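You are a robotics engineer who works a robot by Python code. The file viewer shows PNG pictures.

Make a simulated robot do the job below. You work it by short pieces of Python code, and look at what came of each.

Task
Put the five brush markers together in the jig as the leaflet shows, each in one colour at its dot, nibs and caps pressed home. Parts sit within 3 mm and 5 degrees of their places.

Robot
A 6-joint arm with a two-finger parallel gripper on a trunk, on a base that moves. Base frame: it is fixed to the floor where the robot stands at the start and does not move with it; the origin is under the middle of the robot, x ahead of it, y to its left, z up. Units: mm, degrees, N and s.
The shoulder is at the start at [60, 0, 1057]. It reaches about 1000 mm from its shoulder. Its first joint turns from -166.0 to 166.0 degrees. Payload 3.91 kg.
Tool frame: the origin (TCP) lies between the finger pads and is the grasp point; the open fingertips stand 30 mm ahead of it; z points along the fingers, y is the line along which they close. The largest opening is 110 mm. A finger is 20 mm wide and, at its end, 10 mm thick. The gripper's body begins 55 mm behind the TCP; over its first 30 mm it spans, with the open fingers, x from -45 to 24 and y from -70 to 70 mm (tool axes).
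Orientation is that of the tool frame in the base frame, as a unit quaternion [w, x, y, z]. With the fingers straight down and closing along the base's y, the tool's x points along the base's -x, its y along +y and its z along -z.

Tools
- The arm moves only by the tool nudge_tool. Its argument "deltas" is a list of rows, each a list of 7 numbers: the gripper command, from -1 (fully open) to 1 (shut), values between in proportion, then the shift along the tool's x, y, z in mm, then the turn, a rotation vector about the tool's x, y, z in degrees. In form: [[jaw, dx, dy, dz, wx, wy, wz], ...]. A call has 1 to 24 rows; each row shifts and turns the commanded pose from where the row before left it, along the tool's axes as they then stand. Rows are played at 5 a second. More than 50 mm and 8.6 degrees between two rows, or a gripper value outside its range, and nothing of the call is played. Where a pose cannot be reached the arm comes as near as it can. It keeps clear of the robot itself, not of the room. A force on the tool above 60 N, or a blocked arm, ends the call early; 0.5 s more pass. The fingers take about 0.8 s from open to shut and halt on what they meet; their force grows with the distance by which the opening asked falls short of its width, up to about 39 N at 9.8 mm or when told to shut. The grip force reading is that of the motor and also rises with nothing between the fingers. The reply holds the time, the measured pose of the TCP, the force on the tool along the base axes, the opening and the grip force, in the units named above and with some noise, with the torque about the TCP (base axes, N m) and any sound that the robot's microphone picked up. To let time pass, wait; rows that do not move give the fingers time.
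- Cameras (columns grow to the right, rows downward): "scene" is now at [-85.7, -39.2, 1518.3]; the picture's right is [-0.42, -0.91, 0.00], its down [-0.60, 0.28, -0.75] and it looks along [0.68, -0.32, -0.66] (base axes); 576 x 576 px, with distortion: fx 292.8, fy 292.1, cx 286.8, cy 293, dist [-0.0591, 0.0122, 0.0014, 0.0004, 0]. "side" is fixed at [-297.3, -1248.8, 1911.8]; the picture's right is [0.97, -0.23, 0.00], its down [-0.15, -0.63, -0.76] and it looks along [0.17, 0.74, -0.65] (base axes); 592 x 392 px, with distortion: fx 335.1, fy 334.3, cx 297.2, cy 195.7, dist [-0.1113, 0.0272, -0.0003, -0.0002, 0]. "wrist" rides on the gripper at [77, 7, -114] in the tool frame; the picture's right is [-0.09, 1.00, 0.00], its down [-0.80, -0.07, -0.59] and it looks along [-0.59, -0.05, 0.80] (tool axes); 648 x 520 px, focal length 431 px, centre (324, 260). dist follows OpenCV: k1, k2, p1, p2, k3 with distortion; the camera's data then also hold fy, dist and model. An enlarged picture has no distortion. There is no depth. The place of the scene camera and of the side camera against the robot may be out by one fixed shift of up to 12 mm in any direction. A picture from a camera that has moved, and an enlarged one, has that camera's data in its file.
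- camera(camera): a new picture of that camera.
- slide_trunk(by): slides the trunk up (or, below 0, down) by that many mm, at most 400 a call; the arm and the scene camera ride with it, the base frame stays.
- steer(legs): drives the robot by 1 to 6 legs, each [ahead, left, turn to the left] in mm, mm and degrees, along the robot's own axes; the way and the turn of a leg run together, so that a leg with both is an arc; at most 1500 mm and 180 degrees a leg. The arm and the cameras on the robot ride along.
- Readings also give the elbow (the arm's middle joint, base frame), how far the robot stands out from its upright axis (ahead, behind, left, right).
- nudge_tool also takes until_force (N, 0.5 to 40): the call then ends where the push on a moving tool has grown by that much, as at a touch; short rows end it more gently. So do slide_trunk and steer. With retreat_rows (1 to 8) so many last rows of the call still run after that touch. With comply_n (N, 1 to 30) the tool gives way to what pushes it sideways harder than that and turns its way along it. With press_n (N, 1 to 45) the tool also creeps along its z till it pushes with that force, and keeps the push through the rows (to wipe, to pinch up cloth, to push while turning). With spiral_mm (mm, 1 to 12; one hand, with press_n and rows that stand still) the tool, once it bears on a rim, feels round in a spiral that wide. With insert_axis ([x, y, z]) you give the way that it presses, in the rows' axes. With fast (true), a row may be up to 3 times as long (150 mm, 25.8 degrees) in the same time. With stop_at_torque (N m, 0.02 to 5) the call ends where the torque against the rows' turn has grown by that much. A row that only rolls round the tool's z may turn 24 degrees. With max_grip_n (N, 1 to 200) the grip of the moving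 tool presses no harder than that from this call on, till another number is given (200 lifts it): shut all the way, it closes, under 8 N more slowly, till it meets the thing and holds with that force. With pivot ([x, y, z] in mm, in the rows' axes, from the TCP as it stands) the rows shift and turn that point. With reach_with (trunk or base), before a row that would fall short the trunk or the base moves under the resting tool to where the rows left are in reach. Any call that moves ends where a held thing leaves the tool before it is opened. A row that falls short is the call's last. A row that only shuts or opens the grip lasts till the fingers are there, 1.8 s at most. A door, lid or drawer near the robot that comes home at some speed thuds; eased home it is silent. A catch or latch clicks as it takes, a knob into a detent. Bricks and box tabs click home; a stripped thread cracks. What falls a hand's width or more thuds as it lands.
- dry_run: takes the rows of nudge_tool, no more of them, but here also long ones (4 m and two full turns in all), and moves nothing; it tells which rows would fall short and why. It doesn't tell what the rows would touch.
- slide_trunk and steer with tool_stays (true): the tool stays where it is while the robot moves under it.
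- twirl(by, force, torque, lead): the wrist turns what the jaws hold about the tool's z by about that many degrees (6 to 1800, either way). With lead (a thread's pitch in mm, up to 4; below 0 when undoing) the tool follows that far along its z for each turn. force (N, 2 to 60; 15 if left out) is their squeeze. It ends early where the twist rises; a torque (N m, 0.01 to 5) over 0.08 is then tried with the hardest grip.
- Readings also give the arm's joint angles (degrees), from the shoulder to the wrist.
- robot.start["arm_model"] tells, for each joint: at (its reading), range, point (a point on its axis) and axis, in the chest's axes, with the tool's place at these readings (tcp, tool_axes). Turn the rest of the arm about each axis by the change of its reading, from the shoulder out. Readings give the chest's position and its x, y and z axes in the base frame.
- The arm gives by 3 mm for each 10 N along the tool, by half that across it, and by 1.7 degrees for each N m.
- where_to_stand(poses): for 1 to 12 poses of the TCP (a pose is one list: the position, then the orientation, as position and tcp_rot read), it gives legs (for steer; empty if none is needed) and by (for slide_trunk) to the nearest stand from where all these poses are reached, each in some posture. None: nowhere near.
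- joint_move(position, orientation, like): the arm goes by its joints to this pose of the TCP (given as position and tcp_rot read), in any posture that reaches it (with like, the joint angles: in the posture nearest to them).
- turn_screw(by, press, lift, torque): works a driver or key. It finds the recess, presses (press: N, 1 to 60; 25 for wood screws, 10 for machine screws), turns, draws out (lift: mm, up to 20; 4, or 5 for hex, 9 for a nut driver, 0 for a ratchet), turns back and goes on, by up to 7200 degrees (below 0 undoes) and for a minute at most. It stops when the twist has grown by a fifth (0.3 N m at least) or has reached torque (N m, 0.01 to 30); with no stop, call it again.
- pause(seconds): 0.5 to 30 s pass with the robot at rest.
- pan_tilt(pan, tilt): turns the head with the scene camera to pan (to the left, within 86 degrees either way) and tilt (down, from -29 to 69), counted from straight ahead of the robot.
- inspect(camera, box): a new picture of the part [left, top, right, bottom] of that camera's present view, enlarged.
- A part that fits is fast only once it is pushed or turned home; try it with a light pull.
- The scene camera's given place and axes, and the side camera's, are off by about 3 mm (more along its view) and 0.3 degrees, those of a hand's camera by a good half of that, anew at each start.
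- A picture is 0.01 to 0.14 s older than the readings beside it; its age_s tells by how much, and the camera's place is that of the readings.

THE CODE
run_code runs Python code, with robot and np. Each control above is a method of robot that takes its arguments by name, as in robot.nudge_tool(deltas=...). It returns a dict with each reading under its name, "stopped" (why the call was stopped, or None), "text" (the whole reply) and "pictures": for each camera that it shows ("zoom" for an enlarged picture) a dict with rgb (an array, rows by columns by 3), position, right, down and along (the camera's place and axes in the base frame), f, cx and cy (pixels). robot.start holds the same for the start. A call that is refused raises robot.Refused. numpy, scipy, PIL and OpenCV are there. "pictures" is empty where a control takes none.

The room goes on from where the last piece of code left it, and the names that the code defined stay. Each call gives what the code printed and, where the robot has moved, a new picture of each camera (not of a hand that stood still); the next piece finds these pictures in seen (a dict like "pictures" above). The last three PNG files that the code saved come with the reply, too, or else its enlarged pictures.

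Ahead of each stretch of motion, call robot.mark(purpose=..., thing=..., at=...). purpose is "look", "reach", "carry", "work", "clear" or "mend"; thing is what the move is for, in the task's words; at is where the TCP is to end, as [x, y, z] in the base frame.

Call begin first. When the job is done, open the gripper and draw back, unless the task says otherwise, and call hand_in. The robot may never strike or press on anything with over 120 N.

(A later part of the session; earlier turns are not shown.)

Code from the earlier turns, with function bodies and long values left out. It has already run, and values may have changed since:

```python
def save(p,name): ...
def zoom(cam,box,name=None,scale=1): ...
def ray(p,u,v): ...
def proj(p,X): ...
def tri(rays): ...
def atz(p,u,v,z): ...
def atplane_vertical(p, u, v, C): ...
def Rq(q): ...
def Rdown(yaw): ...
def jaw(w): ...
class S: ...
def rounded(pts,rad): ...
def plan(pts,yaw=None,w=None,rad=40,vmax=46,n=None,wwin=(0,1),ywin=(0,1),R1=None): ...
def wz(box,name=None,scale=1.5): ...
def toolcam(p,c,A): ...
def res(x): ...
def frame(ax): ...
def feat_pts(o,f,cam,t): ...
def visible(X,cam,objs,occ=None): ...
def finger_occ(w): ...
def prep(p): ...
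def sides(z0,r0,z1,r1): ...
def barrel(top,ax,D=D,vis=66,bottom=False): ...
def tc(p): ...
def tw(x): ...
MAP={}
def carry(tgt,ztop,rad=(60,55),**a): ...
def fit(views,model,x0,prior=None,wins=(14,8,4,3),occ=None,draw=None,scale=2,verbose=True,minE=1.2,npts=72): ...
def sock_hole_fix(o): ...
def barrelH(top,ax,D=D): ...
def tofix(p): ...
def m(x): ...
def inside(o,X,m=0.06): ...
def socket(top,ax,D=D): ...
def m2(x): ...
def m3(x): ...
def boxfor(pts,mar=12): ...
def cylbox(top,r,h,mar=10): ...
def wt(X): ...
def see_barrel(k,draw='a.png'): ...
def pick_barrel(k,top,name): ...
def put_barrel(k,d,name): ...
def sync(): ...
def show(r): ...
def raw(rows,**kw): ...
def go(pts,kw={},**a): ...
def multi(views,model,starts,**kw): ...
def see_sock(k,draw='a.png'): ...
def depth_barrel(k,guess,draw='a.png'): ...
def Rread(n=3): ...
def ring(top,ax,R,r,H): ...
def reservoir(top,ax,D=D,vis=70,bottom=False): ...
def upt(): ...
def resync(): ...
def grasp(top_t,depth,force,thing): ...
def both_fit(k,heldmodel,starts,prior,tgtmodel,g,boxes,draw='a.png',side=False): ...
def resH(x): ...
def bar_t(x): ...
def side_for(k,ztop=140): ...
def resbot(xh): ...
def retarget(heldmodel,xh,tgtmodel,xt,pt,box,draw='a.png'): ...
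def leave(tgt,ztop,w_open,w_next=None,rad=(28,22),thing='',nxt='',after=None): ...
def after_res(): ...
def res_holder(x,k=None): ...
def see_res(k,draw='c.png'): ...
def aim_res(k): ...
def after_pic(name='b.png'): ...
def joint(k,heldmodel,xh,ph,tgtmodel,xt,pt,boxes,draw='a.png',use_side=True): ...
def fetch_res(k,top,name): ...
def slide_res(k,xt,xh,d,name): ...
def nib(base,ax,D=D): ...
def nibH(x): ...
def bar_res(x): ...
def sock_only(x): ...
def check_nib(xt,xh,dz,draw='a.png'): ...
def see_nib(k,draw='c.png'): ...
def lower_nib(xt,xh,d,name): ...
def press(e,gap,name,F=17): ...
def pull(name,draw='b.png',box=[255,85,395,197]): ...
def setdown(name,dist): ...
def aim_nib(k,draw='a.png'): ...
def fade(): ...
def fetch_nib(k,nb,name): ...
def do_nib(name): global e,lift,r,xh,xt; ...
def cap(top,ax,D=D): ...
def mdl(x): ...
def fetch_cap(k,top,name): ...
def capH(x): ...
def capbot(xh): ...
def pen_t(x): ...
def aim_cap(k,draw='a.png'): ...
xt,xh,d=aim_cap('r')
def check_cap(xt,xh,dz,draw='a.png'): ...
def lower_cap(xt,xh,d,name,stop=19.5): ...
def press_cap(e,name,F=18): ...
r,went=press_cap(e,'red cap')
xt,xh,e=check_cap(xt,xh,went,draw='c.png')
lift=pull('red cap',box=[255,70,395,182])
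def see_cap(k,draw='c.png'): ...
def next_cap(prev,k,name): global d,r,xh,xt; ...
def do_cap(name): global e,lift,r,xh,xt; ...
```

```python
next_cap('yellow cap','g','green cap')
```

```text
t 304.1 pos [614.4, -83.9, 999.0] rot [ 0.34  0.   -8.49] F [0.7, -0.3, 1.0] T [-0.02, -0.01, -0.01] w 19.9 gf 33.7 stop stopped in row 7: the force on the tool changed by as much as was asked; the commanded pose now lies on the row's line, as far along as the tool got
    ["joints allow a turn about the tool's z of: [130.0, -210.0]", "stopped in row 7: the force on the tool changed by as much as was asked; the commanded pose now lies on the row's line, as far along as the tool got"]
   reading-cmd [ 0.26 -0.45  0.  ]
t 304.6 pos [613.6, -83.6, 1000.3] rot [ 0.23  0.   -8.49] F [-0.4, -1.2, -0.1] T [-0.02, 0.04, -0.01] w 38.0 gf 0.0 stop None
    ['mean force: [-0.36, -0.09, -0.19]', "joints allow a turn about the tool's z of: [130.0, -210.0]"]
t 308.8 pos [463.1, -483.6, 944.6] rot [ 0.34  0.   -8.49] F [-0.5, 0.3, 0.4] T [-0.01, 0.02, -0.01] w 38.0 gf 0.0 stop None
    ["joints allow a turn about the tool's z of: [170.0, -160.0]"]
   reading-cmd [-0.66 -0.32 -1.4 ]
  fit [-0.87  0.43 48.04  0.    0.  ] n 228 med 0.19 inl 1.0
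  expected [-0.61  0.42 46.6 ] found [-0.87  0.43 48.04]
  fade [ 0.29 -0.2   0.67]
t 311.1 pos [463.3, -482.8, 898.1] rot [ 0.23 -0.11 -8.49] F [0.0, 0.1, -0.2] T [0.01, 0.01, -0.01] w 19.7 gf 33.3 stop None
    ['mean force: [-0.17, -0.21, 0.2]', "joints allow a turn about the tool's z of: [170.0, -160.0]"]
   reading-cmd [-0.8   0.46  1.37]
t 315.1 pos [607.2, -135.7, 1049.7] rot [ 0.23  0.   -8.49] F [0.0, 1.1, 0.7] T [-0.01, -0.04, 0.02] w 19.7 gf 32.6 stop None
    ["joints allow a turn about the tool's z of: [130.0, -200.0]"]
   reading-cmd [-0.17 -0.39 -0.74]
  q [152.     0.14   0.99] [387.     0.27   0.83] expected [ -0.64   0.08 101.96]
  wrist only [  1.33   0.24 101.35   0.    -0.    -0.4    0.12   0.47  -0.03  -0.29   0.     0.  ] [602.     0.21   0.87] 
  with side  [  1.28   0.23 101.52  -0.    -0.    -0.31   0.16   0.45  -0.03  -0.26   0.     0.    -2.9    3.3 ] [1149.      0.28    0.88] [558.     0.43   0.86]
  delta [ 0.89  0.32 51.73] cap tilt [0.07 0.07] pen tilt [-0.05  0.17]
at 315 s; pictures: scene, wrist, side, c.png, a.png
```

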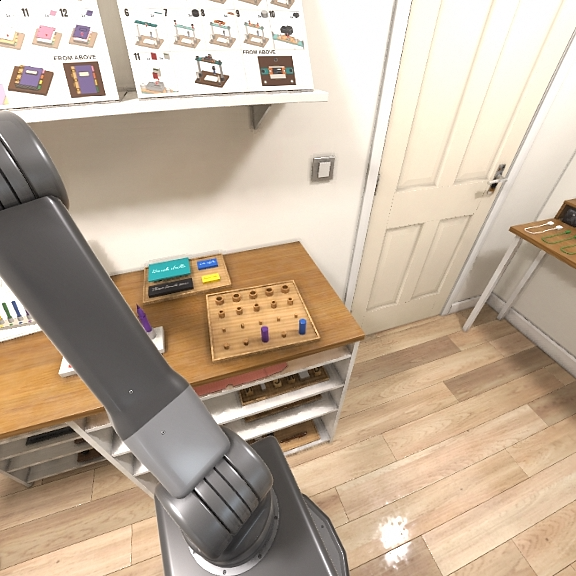

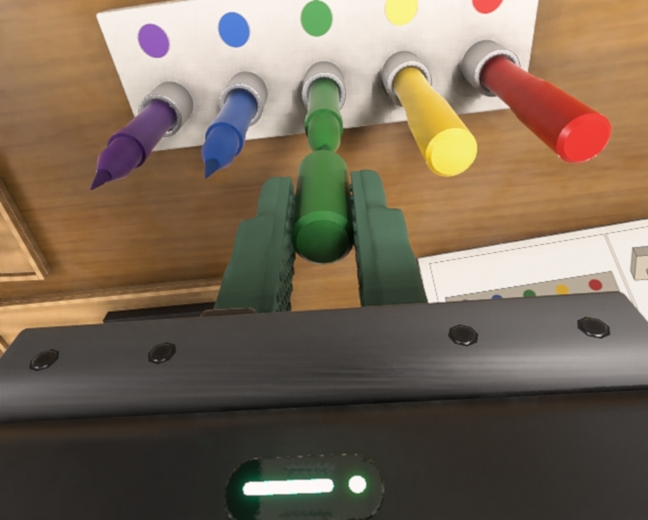

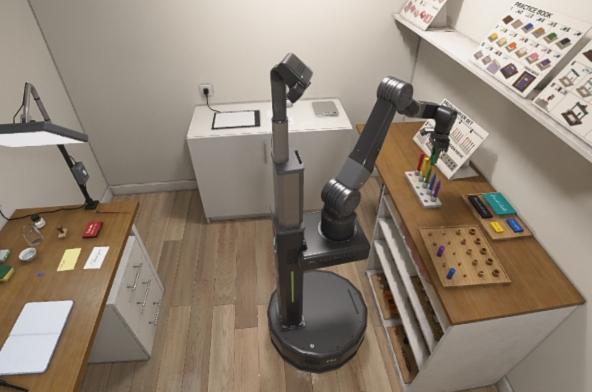

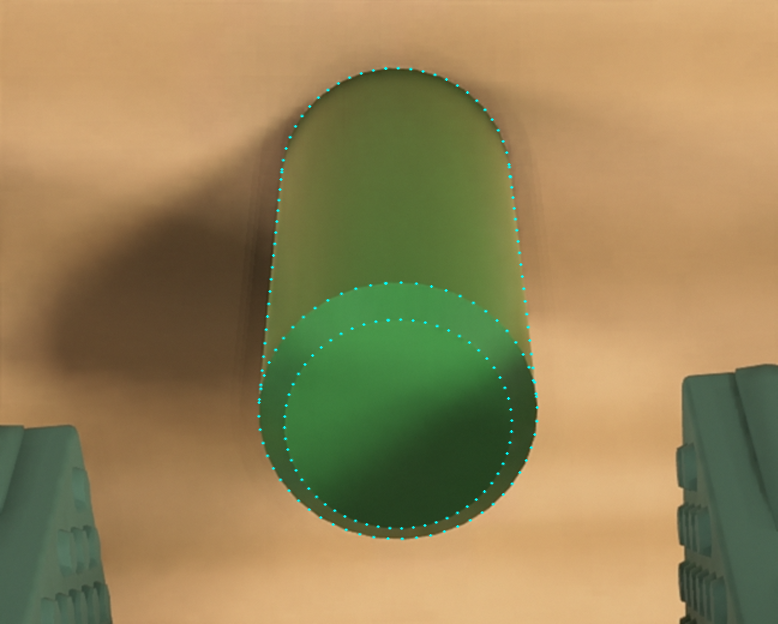

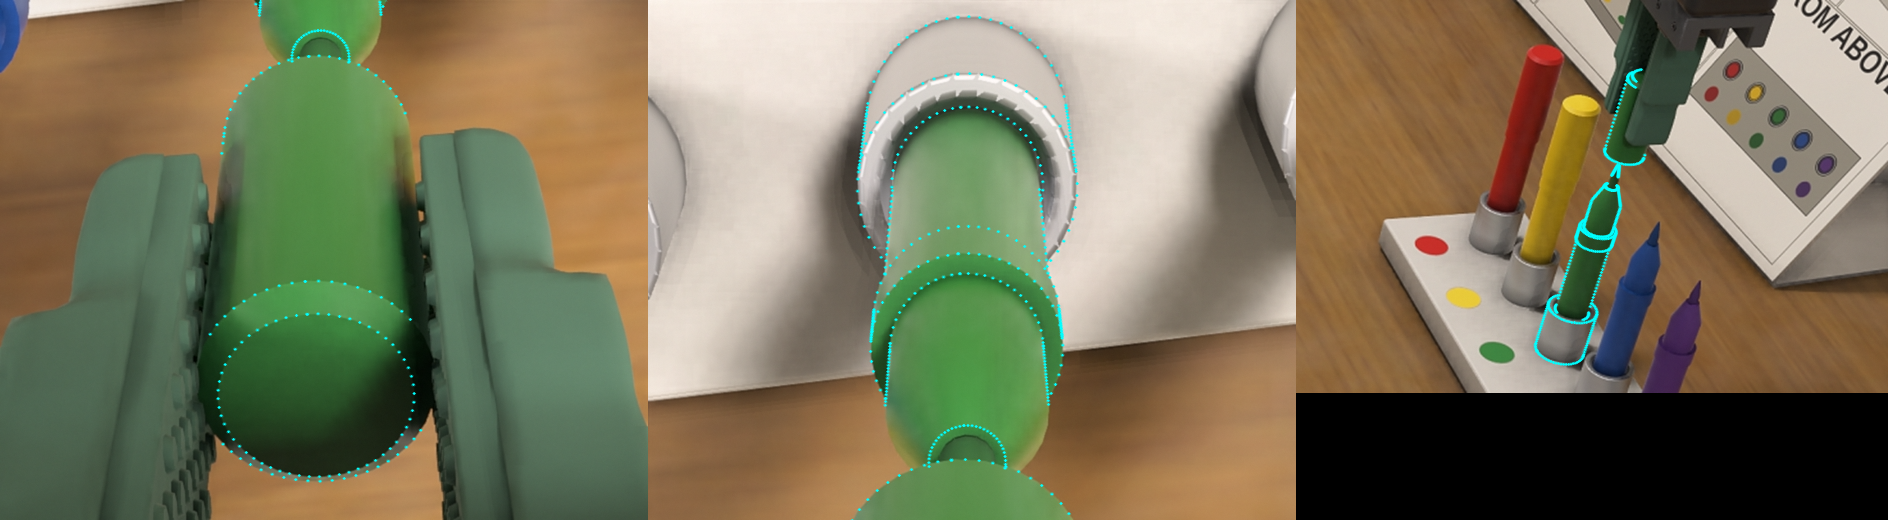

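```python
do_cap('green cap')
```

```text
fade [ 0.06 -0.2   0.36]
t 319.8 pos [608.6, -135.2, 999.2] rot [ 0.23  0.11 -8.49] F [0.0, 0.0, 3.8] T [0.0, 0.06, -0.03] w 19.7 gf 33.0 stop stopped in row 19: the force on the tool changed by as much as was asked; the commanded pose now lies on the row's line, as far along as the tool got
    ["joints allow a turn about the tool's z of: [130.0, -200.0]", 'heard: snap', "stopped in row 19: the force on the tool changed by as much as was asked; the commanded pose now lies on the row's line, as far along as the tool got"]
   reading-cmd [ 2.1  -0.14  0.  ]
  went 50.5 of 51.72666183958684
  fit [ 0.36 -0.11 50.13 -0.01 -0.   -0.38 -0.14  0.54 -0.02 -0.41 -0.    0.  ] n 433 med 0.2 inl 0.89
  q [129.     0.17   0.98] [238.     0.24   0.82] ledge - cap rim [-0.29  0.01  0.48]
t 321.0 pos [608.5, -134.7, 1003.7] rot [ 0.23  0.11 -8.49] F [-0.7, 0.1, 0.5] T [-0.01, 0.05, 0.0] w 19.7 gf 33.0 stop None
    ["joints allow a turn about the tool's z of: [130.0, -200.0]"]
   reading-cmd [ 2.    0.36 -2.2 ]
  lifted 4.5
at 321 s; pictures: scene, wrist, side, c.png, b.png
```

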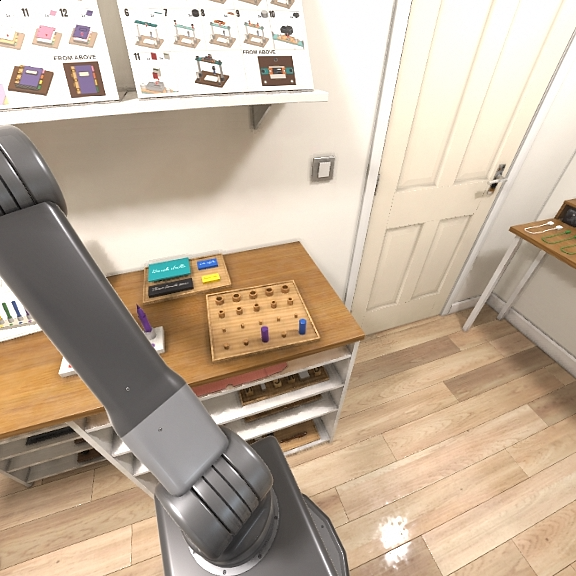

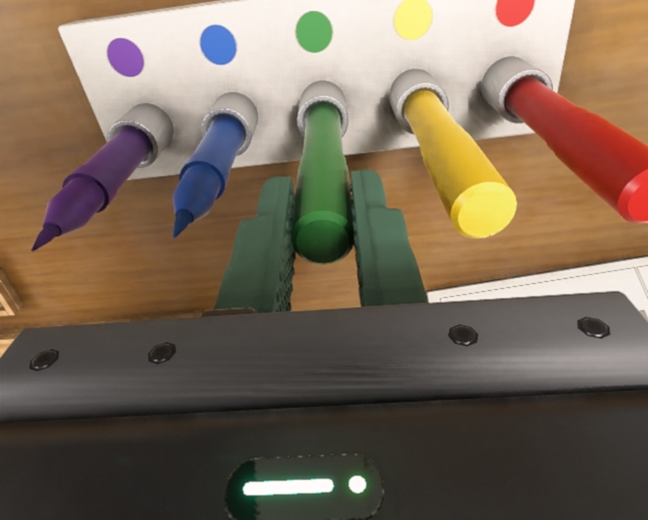

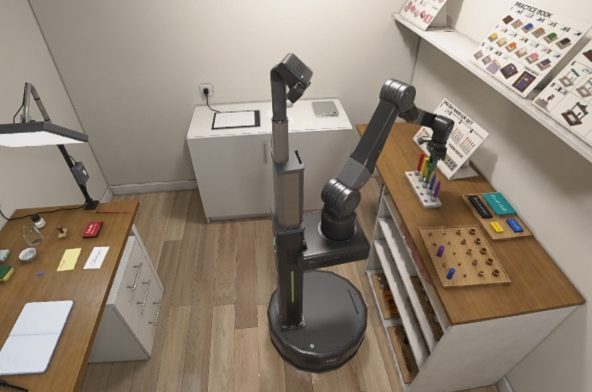

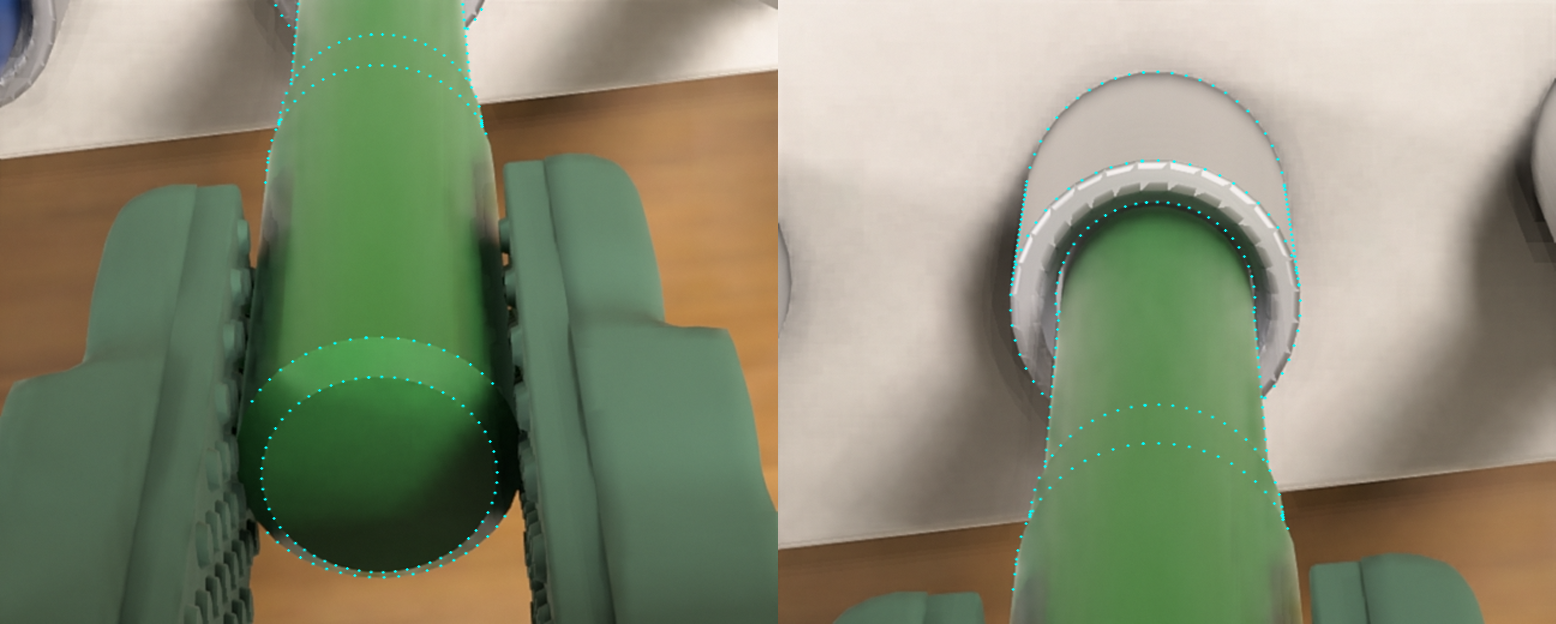

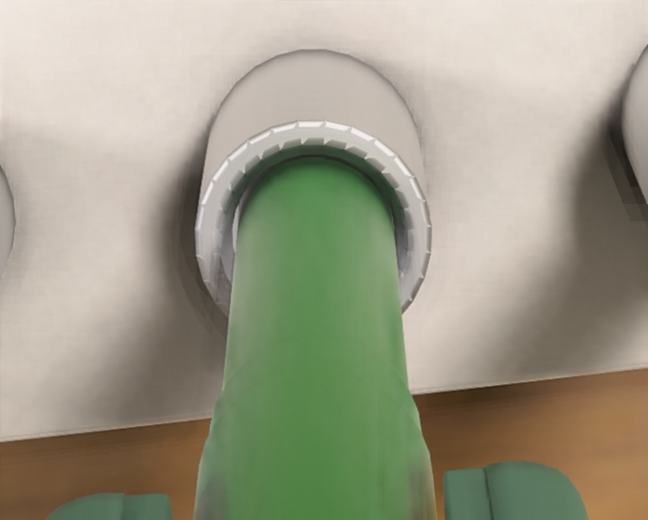

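```python
next_cap('green cap','b','blue cap')
```

```text
t 322.7 pos [607.2, -134.6, 999.8] rot [ 0.23  0.11 -8.49] F [0.6, 0.9, -0.1] T [0.01, -0.02, -0.02] w 19.7 gf 33.0 stop stopped in row 6: the force on the tool changed by as much as was asked; the commanded pose now lies on the row's line, as far along as the tool got
    ["joints allow a turn about the tool's z of: [130.0, -200.0]", "stopped in row 6: the force on the tool changed by as much as was asked; the commanded pose now lies on the row's line, as far along as the tool got"]
   reading-cmd [0.7  0.46 0.  ]
t 323.5 pos [606.7, -134.1, 1000.0] rot [ 0.    0.11 -8.49] F [0.9, -0.6, -0.3] T [-0.01, 0.01, 0.02] w 37.9 gf 0.2 stop None
    ['mean force: [0.14, -0.03, -0.07]', "joints allow a turn about the tool's z of: [130.0, -200.0]"]
t 328.3 pos [434.8, -647.9, 943.0] rot [ 0.11  0.11 -8.49] F [-0.2, 0.0, 0.7] T [0.0, -0.01, 0.05] w 37.9 gf 0.0 stop None
    ["joints allow a turn about the tool's z of: [190.0, -140.0]"]
   reading-cmd [ 1.06  1.04 -3.  ]
  fit [ 0.32  0.06 44.86  0.    0.  ] n 221 med 0.23 inl 0.99
  expected [ 0.9  -1.19 45.  ] found [ 0.32  0.06 44.86]
  fade [-0.43  0.57  1.44]
t 330.6 pos [434.3, -649.7, 898.8] rot [-0.11 -0.11 -8.49] F [-0.6, -0.4, -0.4] T [-0.01, 0.03, -0.02] w 19.9 gf 32.6 stop None
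    ['mean force: [0.02, 0.3, 0.01]', "joints allow a turn about the tool's z of: [200.0, -140.0]"]
   reading-cmd [-0.06 -1.78  0.3 ]
t 335.1 pos [601.6, -187.9, 1050.0] rot [-0.11 -0.11 -8.49] F [1.3, -0.1, 0.1] T [0.02, 0.01, -0.03] w 19.9 gf 32.3 stop None
    ["joints allow a turn about the tool's z of: [140.0, -200.0]"]
   reading-cmd [ 0.3  -0.54 -0.44]
  q [154.     0.17   1.  ] [403.     0.33   0.84] expected [  0.1    0.76 102.26]
  wrist only [  1.62   1.72 101.24   0.     0.    -0.02  -0.01  -0.94  -0.02   0.39  -0.01  -0.  ] [625.     0.25   0.89] 
  with side  [  1.6    1.72 101.27   0.     0.     0.1    0.03  -0.86  -0.01   0.29  -0.01  -0.    -3.27   2.01] [1176.      0.25    0.89] [561.     0.25   0.86]
  delta [ 2.19  1.6  50.93] cap tilt [-0.31 -0.15] pen tilt [-0.08 -0.08]
at 335 s; pictures: scene, wrist, side, c.png, a.png
```

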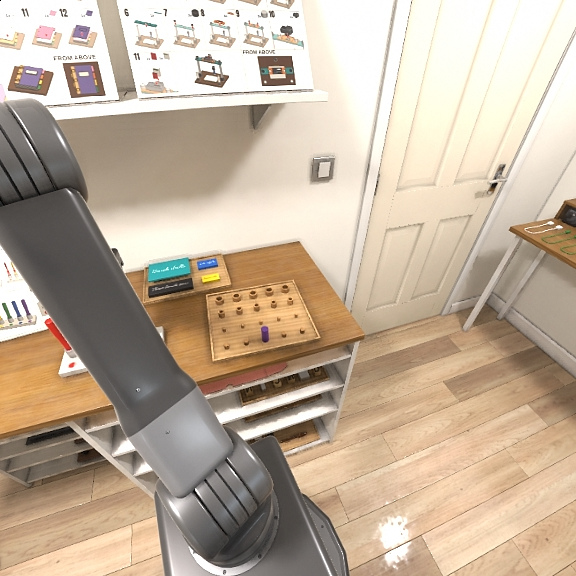

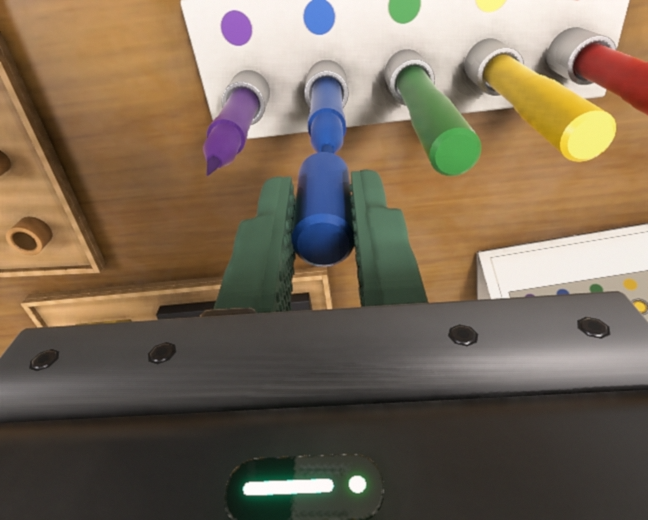

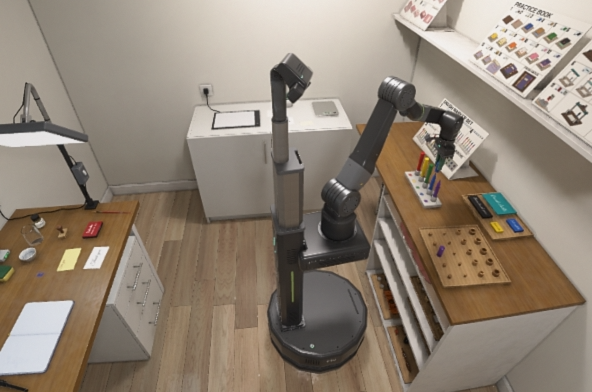

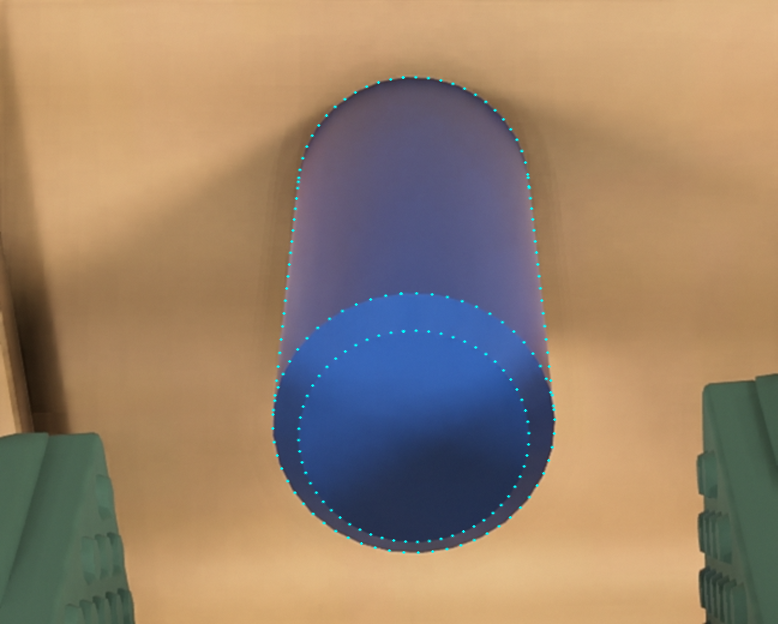

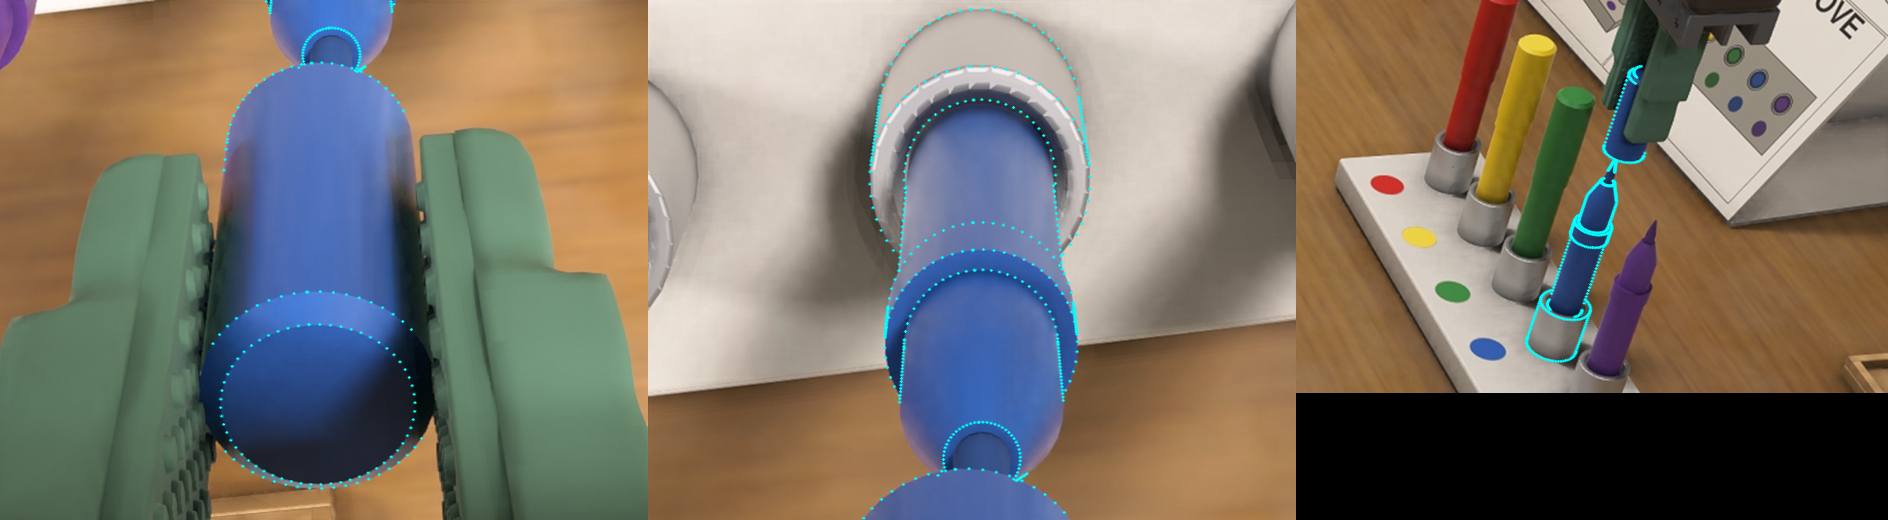

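```python
do_cap('blue cap')
```

```text
fade [-0.18 -0.24  0.21]
t 339.8 pos [600.0, -185.4, 999.6] rot [-0.34 -0.23 -8.49] F [-1.0, -0.3, 2.3] T [-0.05, 0.04, 0.01] w 19.9 gf 32.5 stop stopped in row 19: the force on the tool changed by as much as was asked; the commanded pose now lies on the row's line, as far along as the tool got
    ["joints allow a turn about the tool's z of: [140.0, -200.0]", 'heard: snap', "stopped in row 19: the force on the tool changed by as much as was asked; the commanded pose now lies on the row's line, as far along as the tool got"]
   reading-cmd [0.4 0.4 0. ]
  went 50.39999999999998 of 50.93113630750351
  fit [-0.72  0.06 50.98 -0.01  0.01 -0.16 -0.46 -0.89  0.01  0.29 -0.01  0.  ] n 441 med 0.26 inl 0.9
  q [131.     0.15   0.98] [237.     0.33   0.85] ledge - cap rim [-0.29  0.1   0.64]
t 340.7 pos [600.0, -187.0, 1004.0] rot [-0.23  0.34 -8.49] F [0.2, -0.4, -0.2] T [0.0, -0.02, -0.05] w 19.9 gf 32.9 stop None
    ["joints allow a turn about the tool's z of: [140.0, -200.0]"]
   reading-cmd [ 0.4  -1.2  -1.43]
  lifted 4.399999999999977
at 341 s; pictures: scene, wrist, side, c.png, b.png
```

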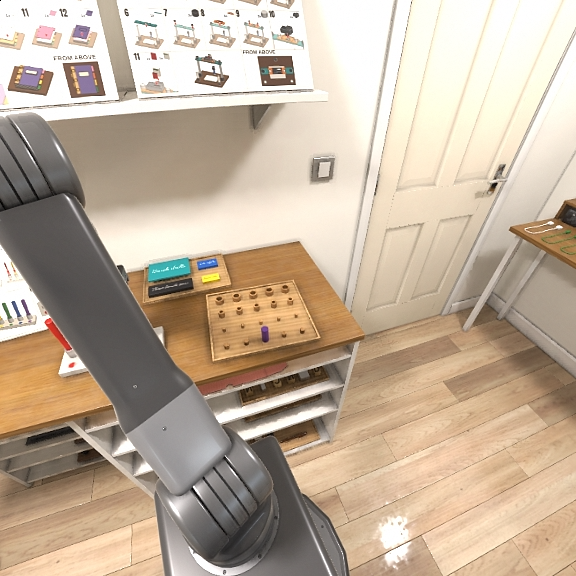

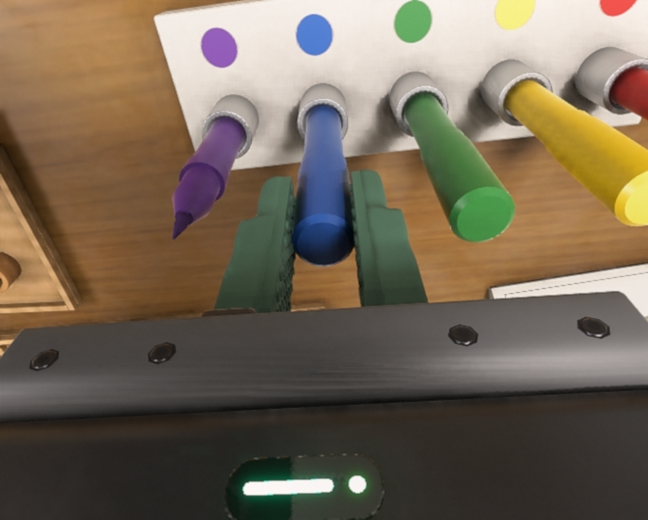

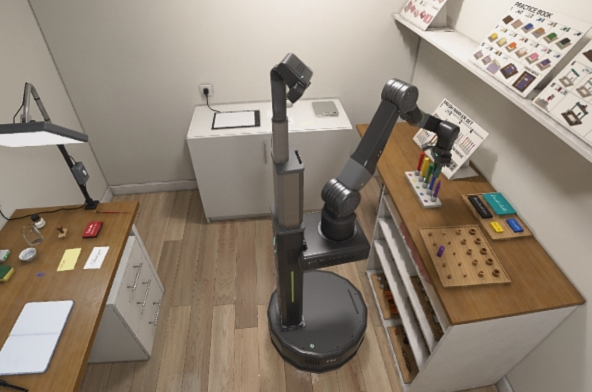

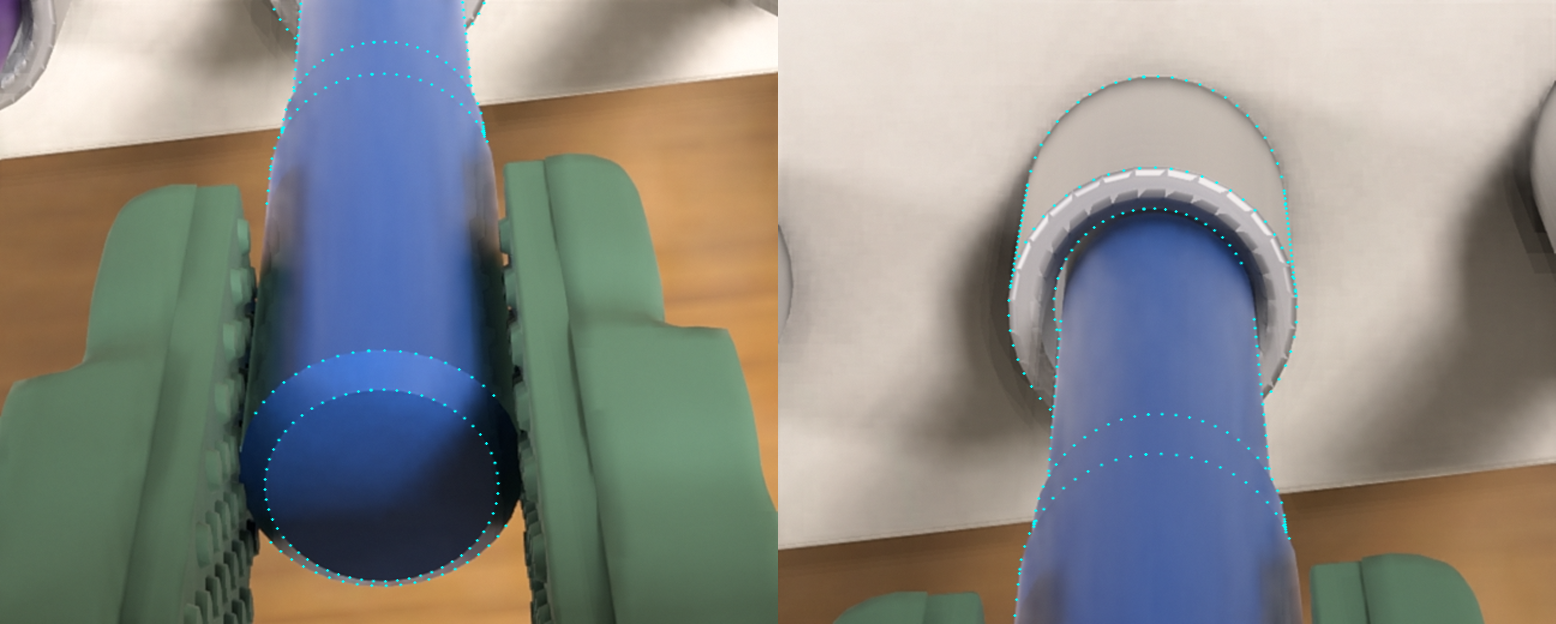

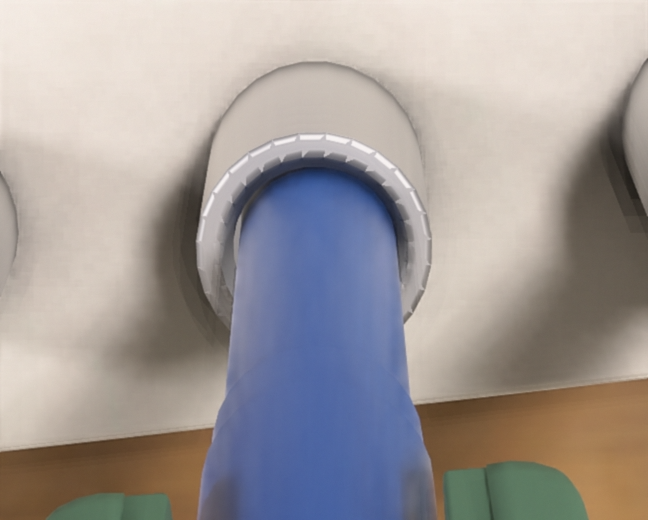

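```python
next_cap('blue cap','p','purple cap')
```

```text
t 342.5 pos [600.7, -186.1, 999.7] rot [-0.23  0.23 -8.49] F [0.7, -0.7, -1.0] T [-0.02, -0.06, -0.01] w 19.9 gf 32.7 stop stopped in row 6: the force on the tool changed by as much as was asked; the commanded pose now lies on the row's line, as far along as the tool got
    ["joints allow a turn about the tool's z of: [140.0, -200.0]", "stopped in row 6: the force on the tool changed by as much as was asked; the commanded pose now lies on the row's line, as far along as the tool got"]
   reading-cmd [ 1.1 -0.3  0. ]
t 343.5 pos [600.9, -186.2, 999.3] rot [-0.23  0.23 -8.49] F [-0.1, 0.4, 0.4] T [0.01, -0.01, 0.0] w 38.0 gf 0.0 stop None
    ['mean force: [0.34, -0.18, -0.01]', "joints allow a turn about the tool's z of: [140.0, -200.0]"]
t 347.6 pos [452.5, -540.4, 942.1] rot [ 0.23 -0.11 -8.49] F [0.6, -0.3, -0.7] T [0.01, 0.0, 0.03] w 38.0 gf 0.0 stop None
    ["joints allow a turn about the tool's z of: [180.0, -160.0]"]
   reading-cmd [-0.94 -1.83 -3.9 ]
  fit [-0.96  1.32 46.03 -0.    0.  ] n 224 med 0.18 inl 0.99
  expected [-0.66  1.95 44.1 ] found [-0.96  1.32 46.03]
  fade [ 0.32 -0.94  1.87]
t 350.0 pos [454.1, -539.0, 896.1] rot [ 0.34 -0.11 -8.49] F [0.3, 0.7, 0.7] T [-0.01, -0.02, 0.01] w 20.2 gf 32.9 stop None
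    ['mean force: [0.05, -0.09, 0.24]', "joints allow a turn about the tool's z of: [180.0, -160.0]"]
   reading-cmd [ 0.34  0.02 -0.44]
t 353.8 pos [594.7, -238.9, 1049.9] rot [ 0.23 -0.11 -8.49] F [-0.1, -0.2, -0.1] T [-0.03, 0.0, 0.0] w 20.2 gf 33.0 stop None
    ["joints allow a turn about the tool's z of: [140.0, -190.0]"]
   reading-cmd [-0.52  0.5  -0.54]
  q [156.    0.2   1. ] [397.     0.33   0.82] expected [ -0.91  -0.77 102.16]
  wrist only [  1.56  -0.1  101.39  -0.    -0.    -0.59   0.03   0.29  -0.01  -1.33  -0.    -0.  ] [602.     0.26   0.88] 
  with side  [  1.57  -0.1  101.36  -0.    -0.    -0.57   0.05   0.3   -0.01  -1.34  -0.    -0.    -3.06   2.76] [1154.      0.28    0.88] [553.     0.28   0.84]
  delta [ 1.23 -0.19 52.65] cap tilt [-0.04 -0.12] pen tilt [-0.14  0.18]
at 354 s; pictures: scene, wrist, side, c.png, a.png
```

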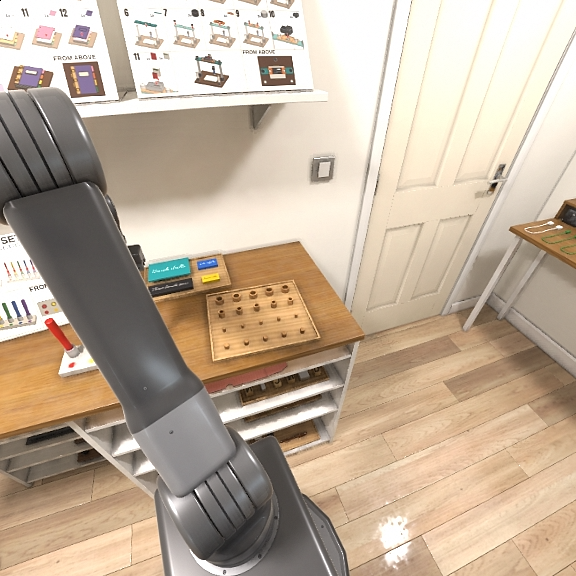

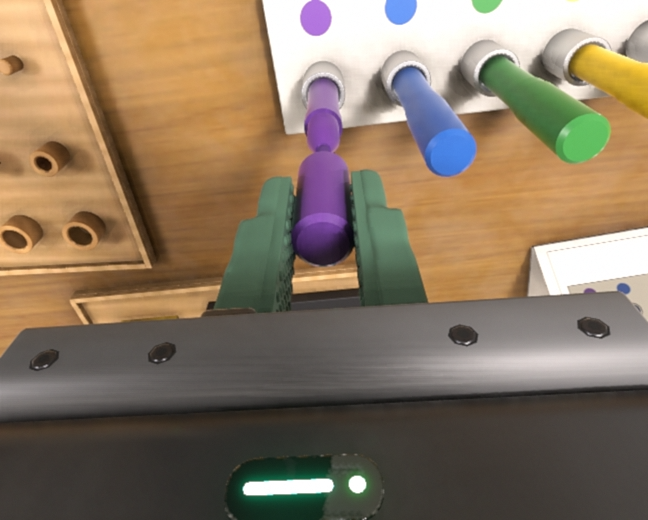

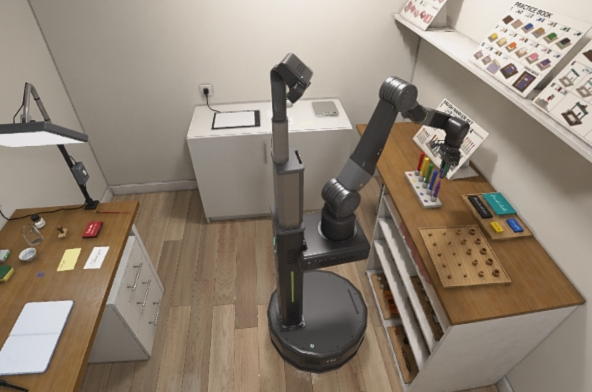

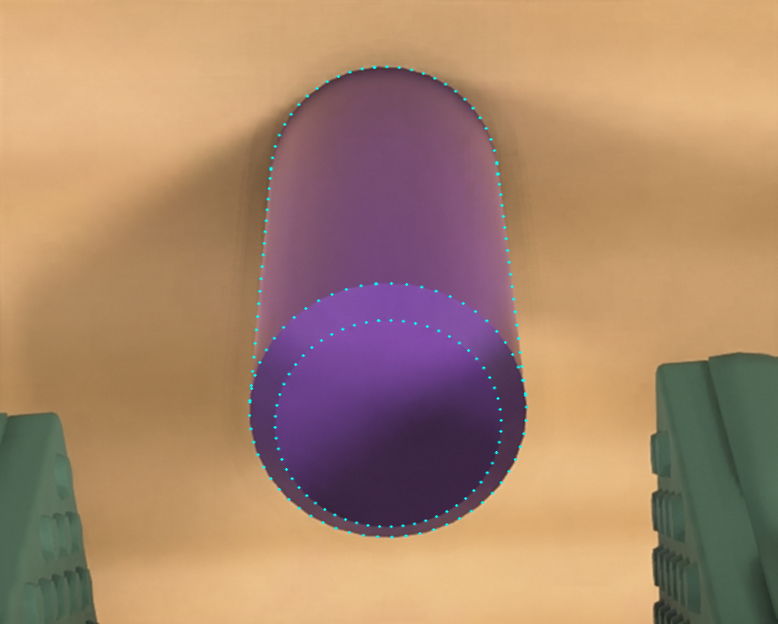

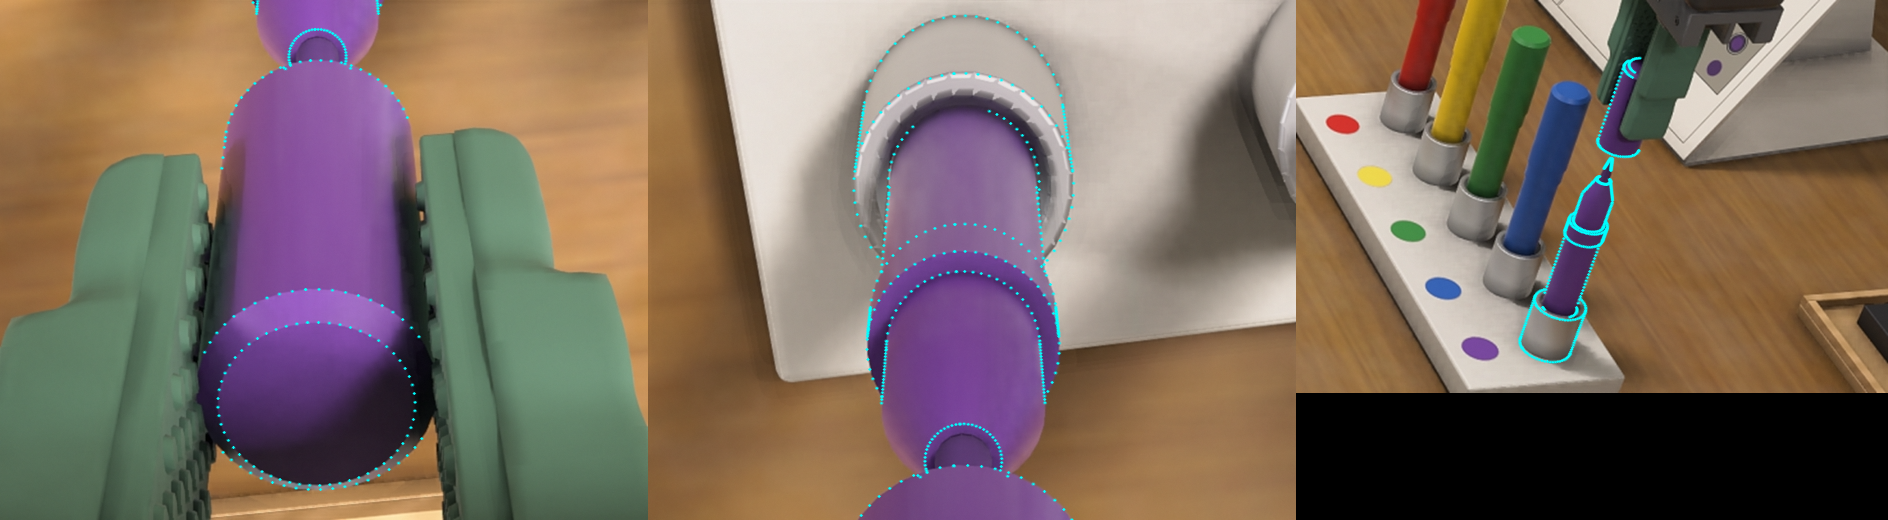

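```python
do_cap('purple cap')
```

```text
fade [0.28 0.2  0.26]
t 358.6 pos [592.9, -238.3, 997.9] rot [ 0.11 -0.46 -8.49] F [0.4, 0.4, 2.0] T [0.01, -0.04, -0.01] w 20.2 gf 33.3 stop stopped in row 20: the force on the tool changed by as much as was asked; the commanded pose now lies on the row's line, as far along as the tool got
    ["joints allow a turn about the tool's z of: [140.0, -190.0]", 'heard: snap', "stopped in row 20: the force on the tool changed by as much as was asked; the commanded pose now lies on the row's line, as far along as the tool got"]
   reading-cmd [-0.9   0.88  0.  ]
  went 52.000000000000114 of 52.65012035914214
  fit [ 0.29  0.09 49.06  0.01 -0.   -1.06  0.19  0.29 -0.   -1.32 -0.   -0.  ] n 430 med 0.25 inl 0.87
  q [135.     0.17   0.99] [215.     0.34   0.79] ledge - cap rim [-0.1   0.04  0.33]
t 359.6 pos [593.5, -237.8, 1001.2] rot [ 0.11 -0.34 -8.49] F [1.3, -0.6, -0.5] T [-0.01, -0.1, 0.03] w 20.2 gf 32.7 stop None
    ["joints allow a turn about the tool's z of: [140.0, -190.0]"]
   reading-cmd [-0.3   1.38 -2.36]
  lifted 3.300000000000068
at 360 s; pictures: scene, wrist, side, c.png, b.png
```

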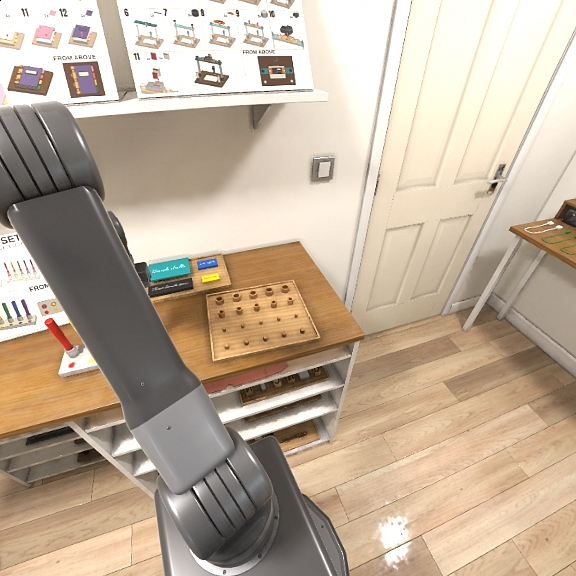

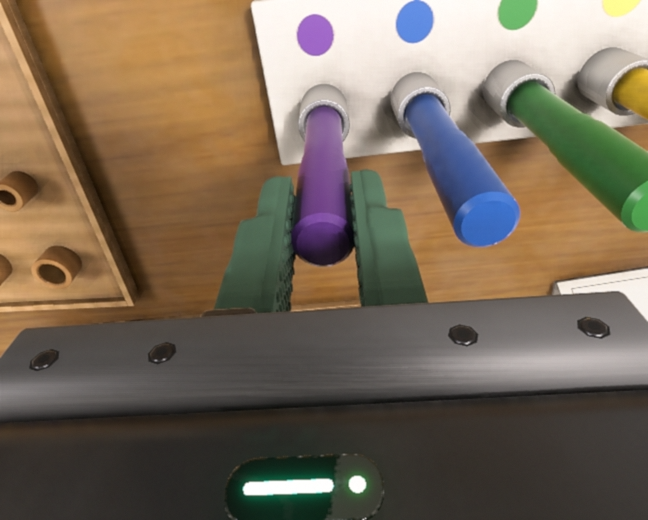

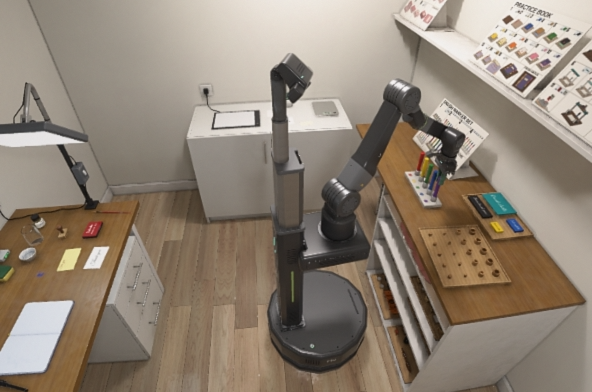

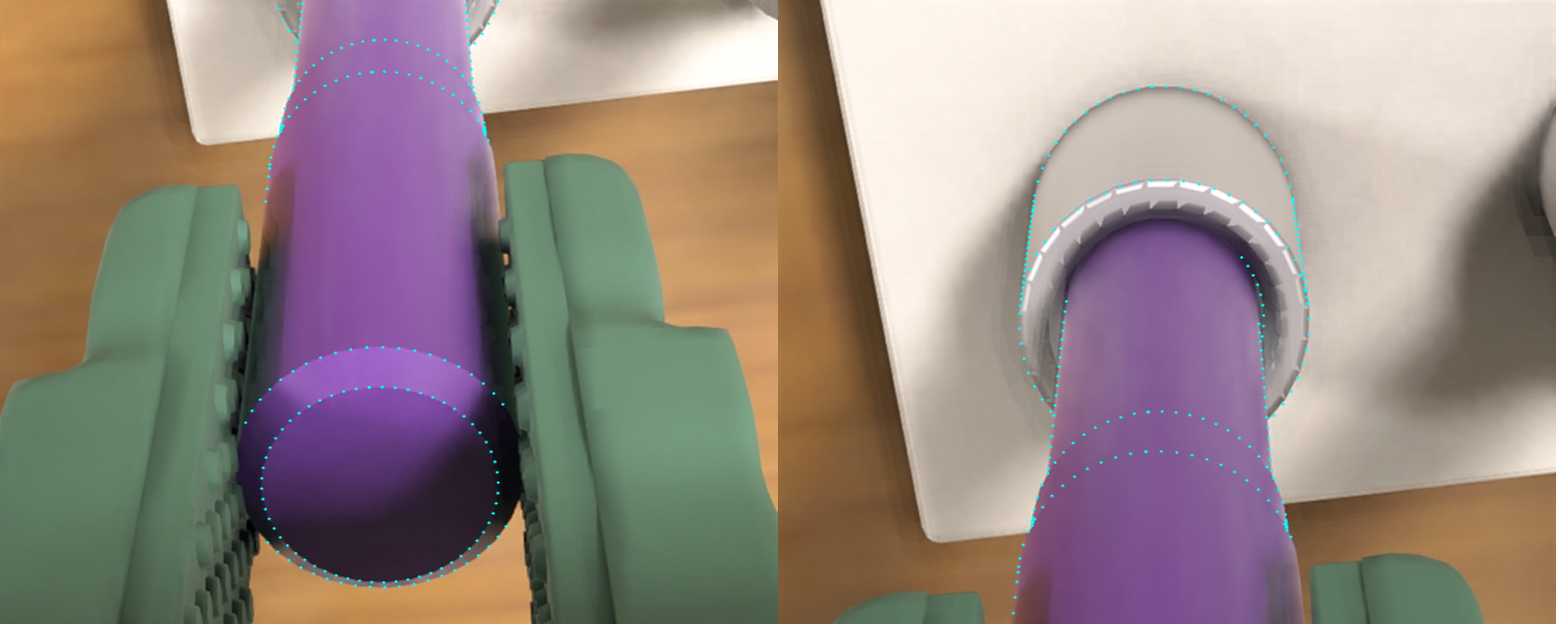

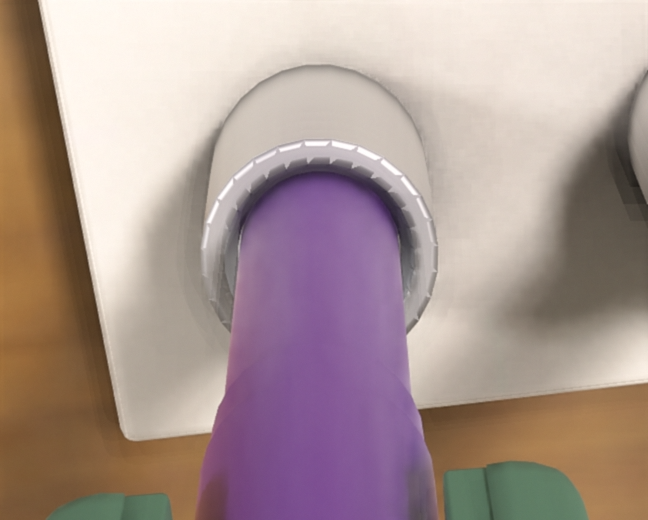

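```python
r=setdown('purple cap',lift)
print(r['text'])
```

```text
t 361.6 pos [592.7, -239.1, 998.0] rot [ 0.23 -0.46 -8.49] F [0.8, 0.4, -0.4] T [0.04, -0.13, -0.02] w 20.2 gf 33.1 stop stopped in row 7: the force on the tool changed by as much as was asked; the commanded pose now lies on the row's line, as far along as the tool got
    ["joints allow a turn about the tool's z of: [140.0, -190.0]", "stopped in row 7: the force on the tool changed by as much as was asked; the commanded pose now lies on the row's line, as far along as the tool got"]
   reading-cmd [-1.1   0.08  0.  ]
clock: 361.6
position: [592.7, -239.1, 998.0]
tcp_rot: [0.004, 0.074, 0.997, 0.002]
contact_force: [0.8, 0.4, -0.4]
ft_torque: [0.04, -0.13, -0.02]
gripper_width: 20.2
gripper_force: 33.1
joint angles: [-16.4, 38.2, 0.0, 81.7, 0.0, 59.6, 24.9]
elbow: [295.6, -261.3, 1426.4]
joints allow a turn about the tool's z of: [140.0, -190.0]
trunk travel left (down, up): [-472.0, 68.0]
robot x, y, heading: [18.9, -321.3, 0.0]
stands out: [621.0, 280.0, 280.0, 280.0]
chest position: [21.3, -321.5, 1057.8]
chest axes: [[1.0, 0.0, -0.0013], [0.0, 1.0, -0.0004], [0.0013, 0.0004, 1.0]]
head pan, tilt: [-25.1, 41.5]
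stopped in row 7: the force on the tool changed by as much as was asked; the commanded pose now lies on the row's line, as far along as the tool got
at 362 s; pictures: scene, wrist, side
```

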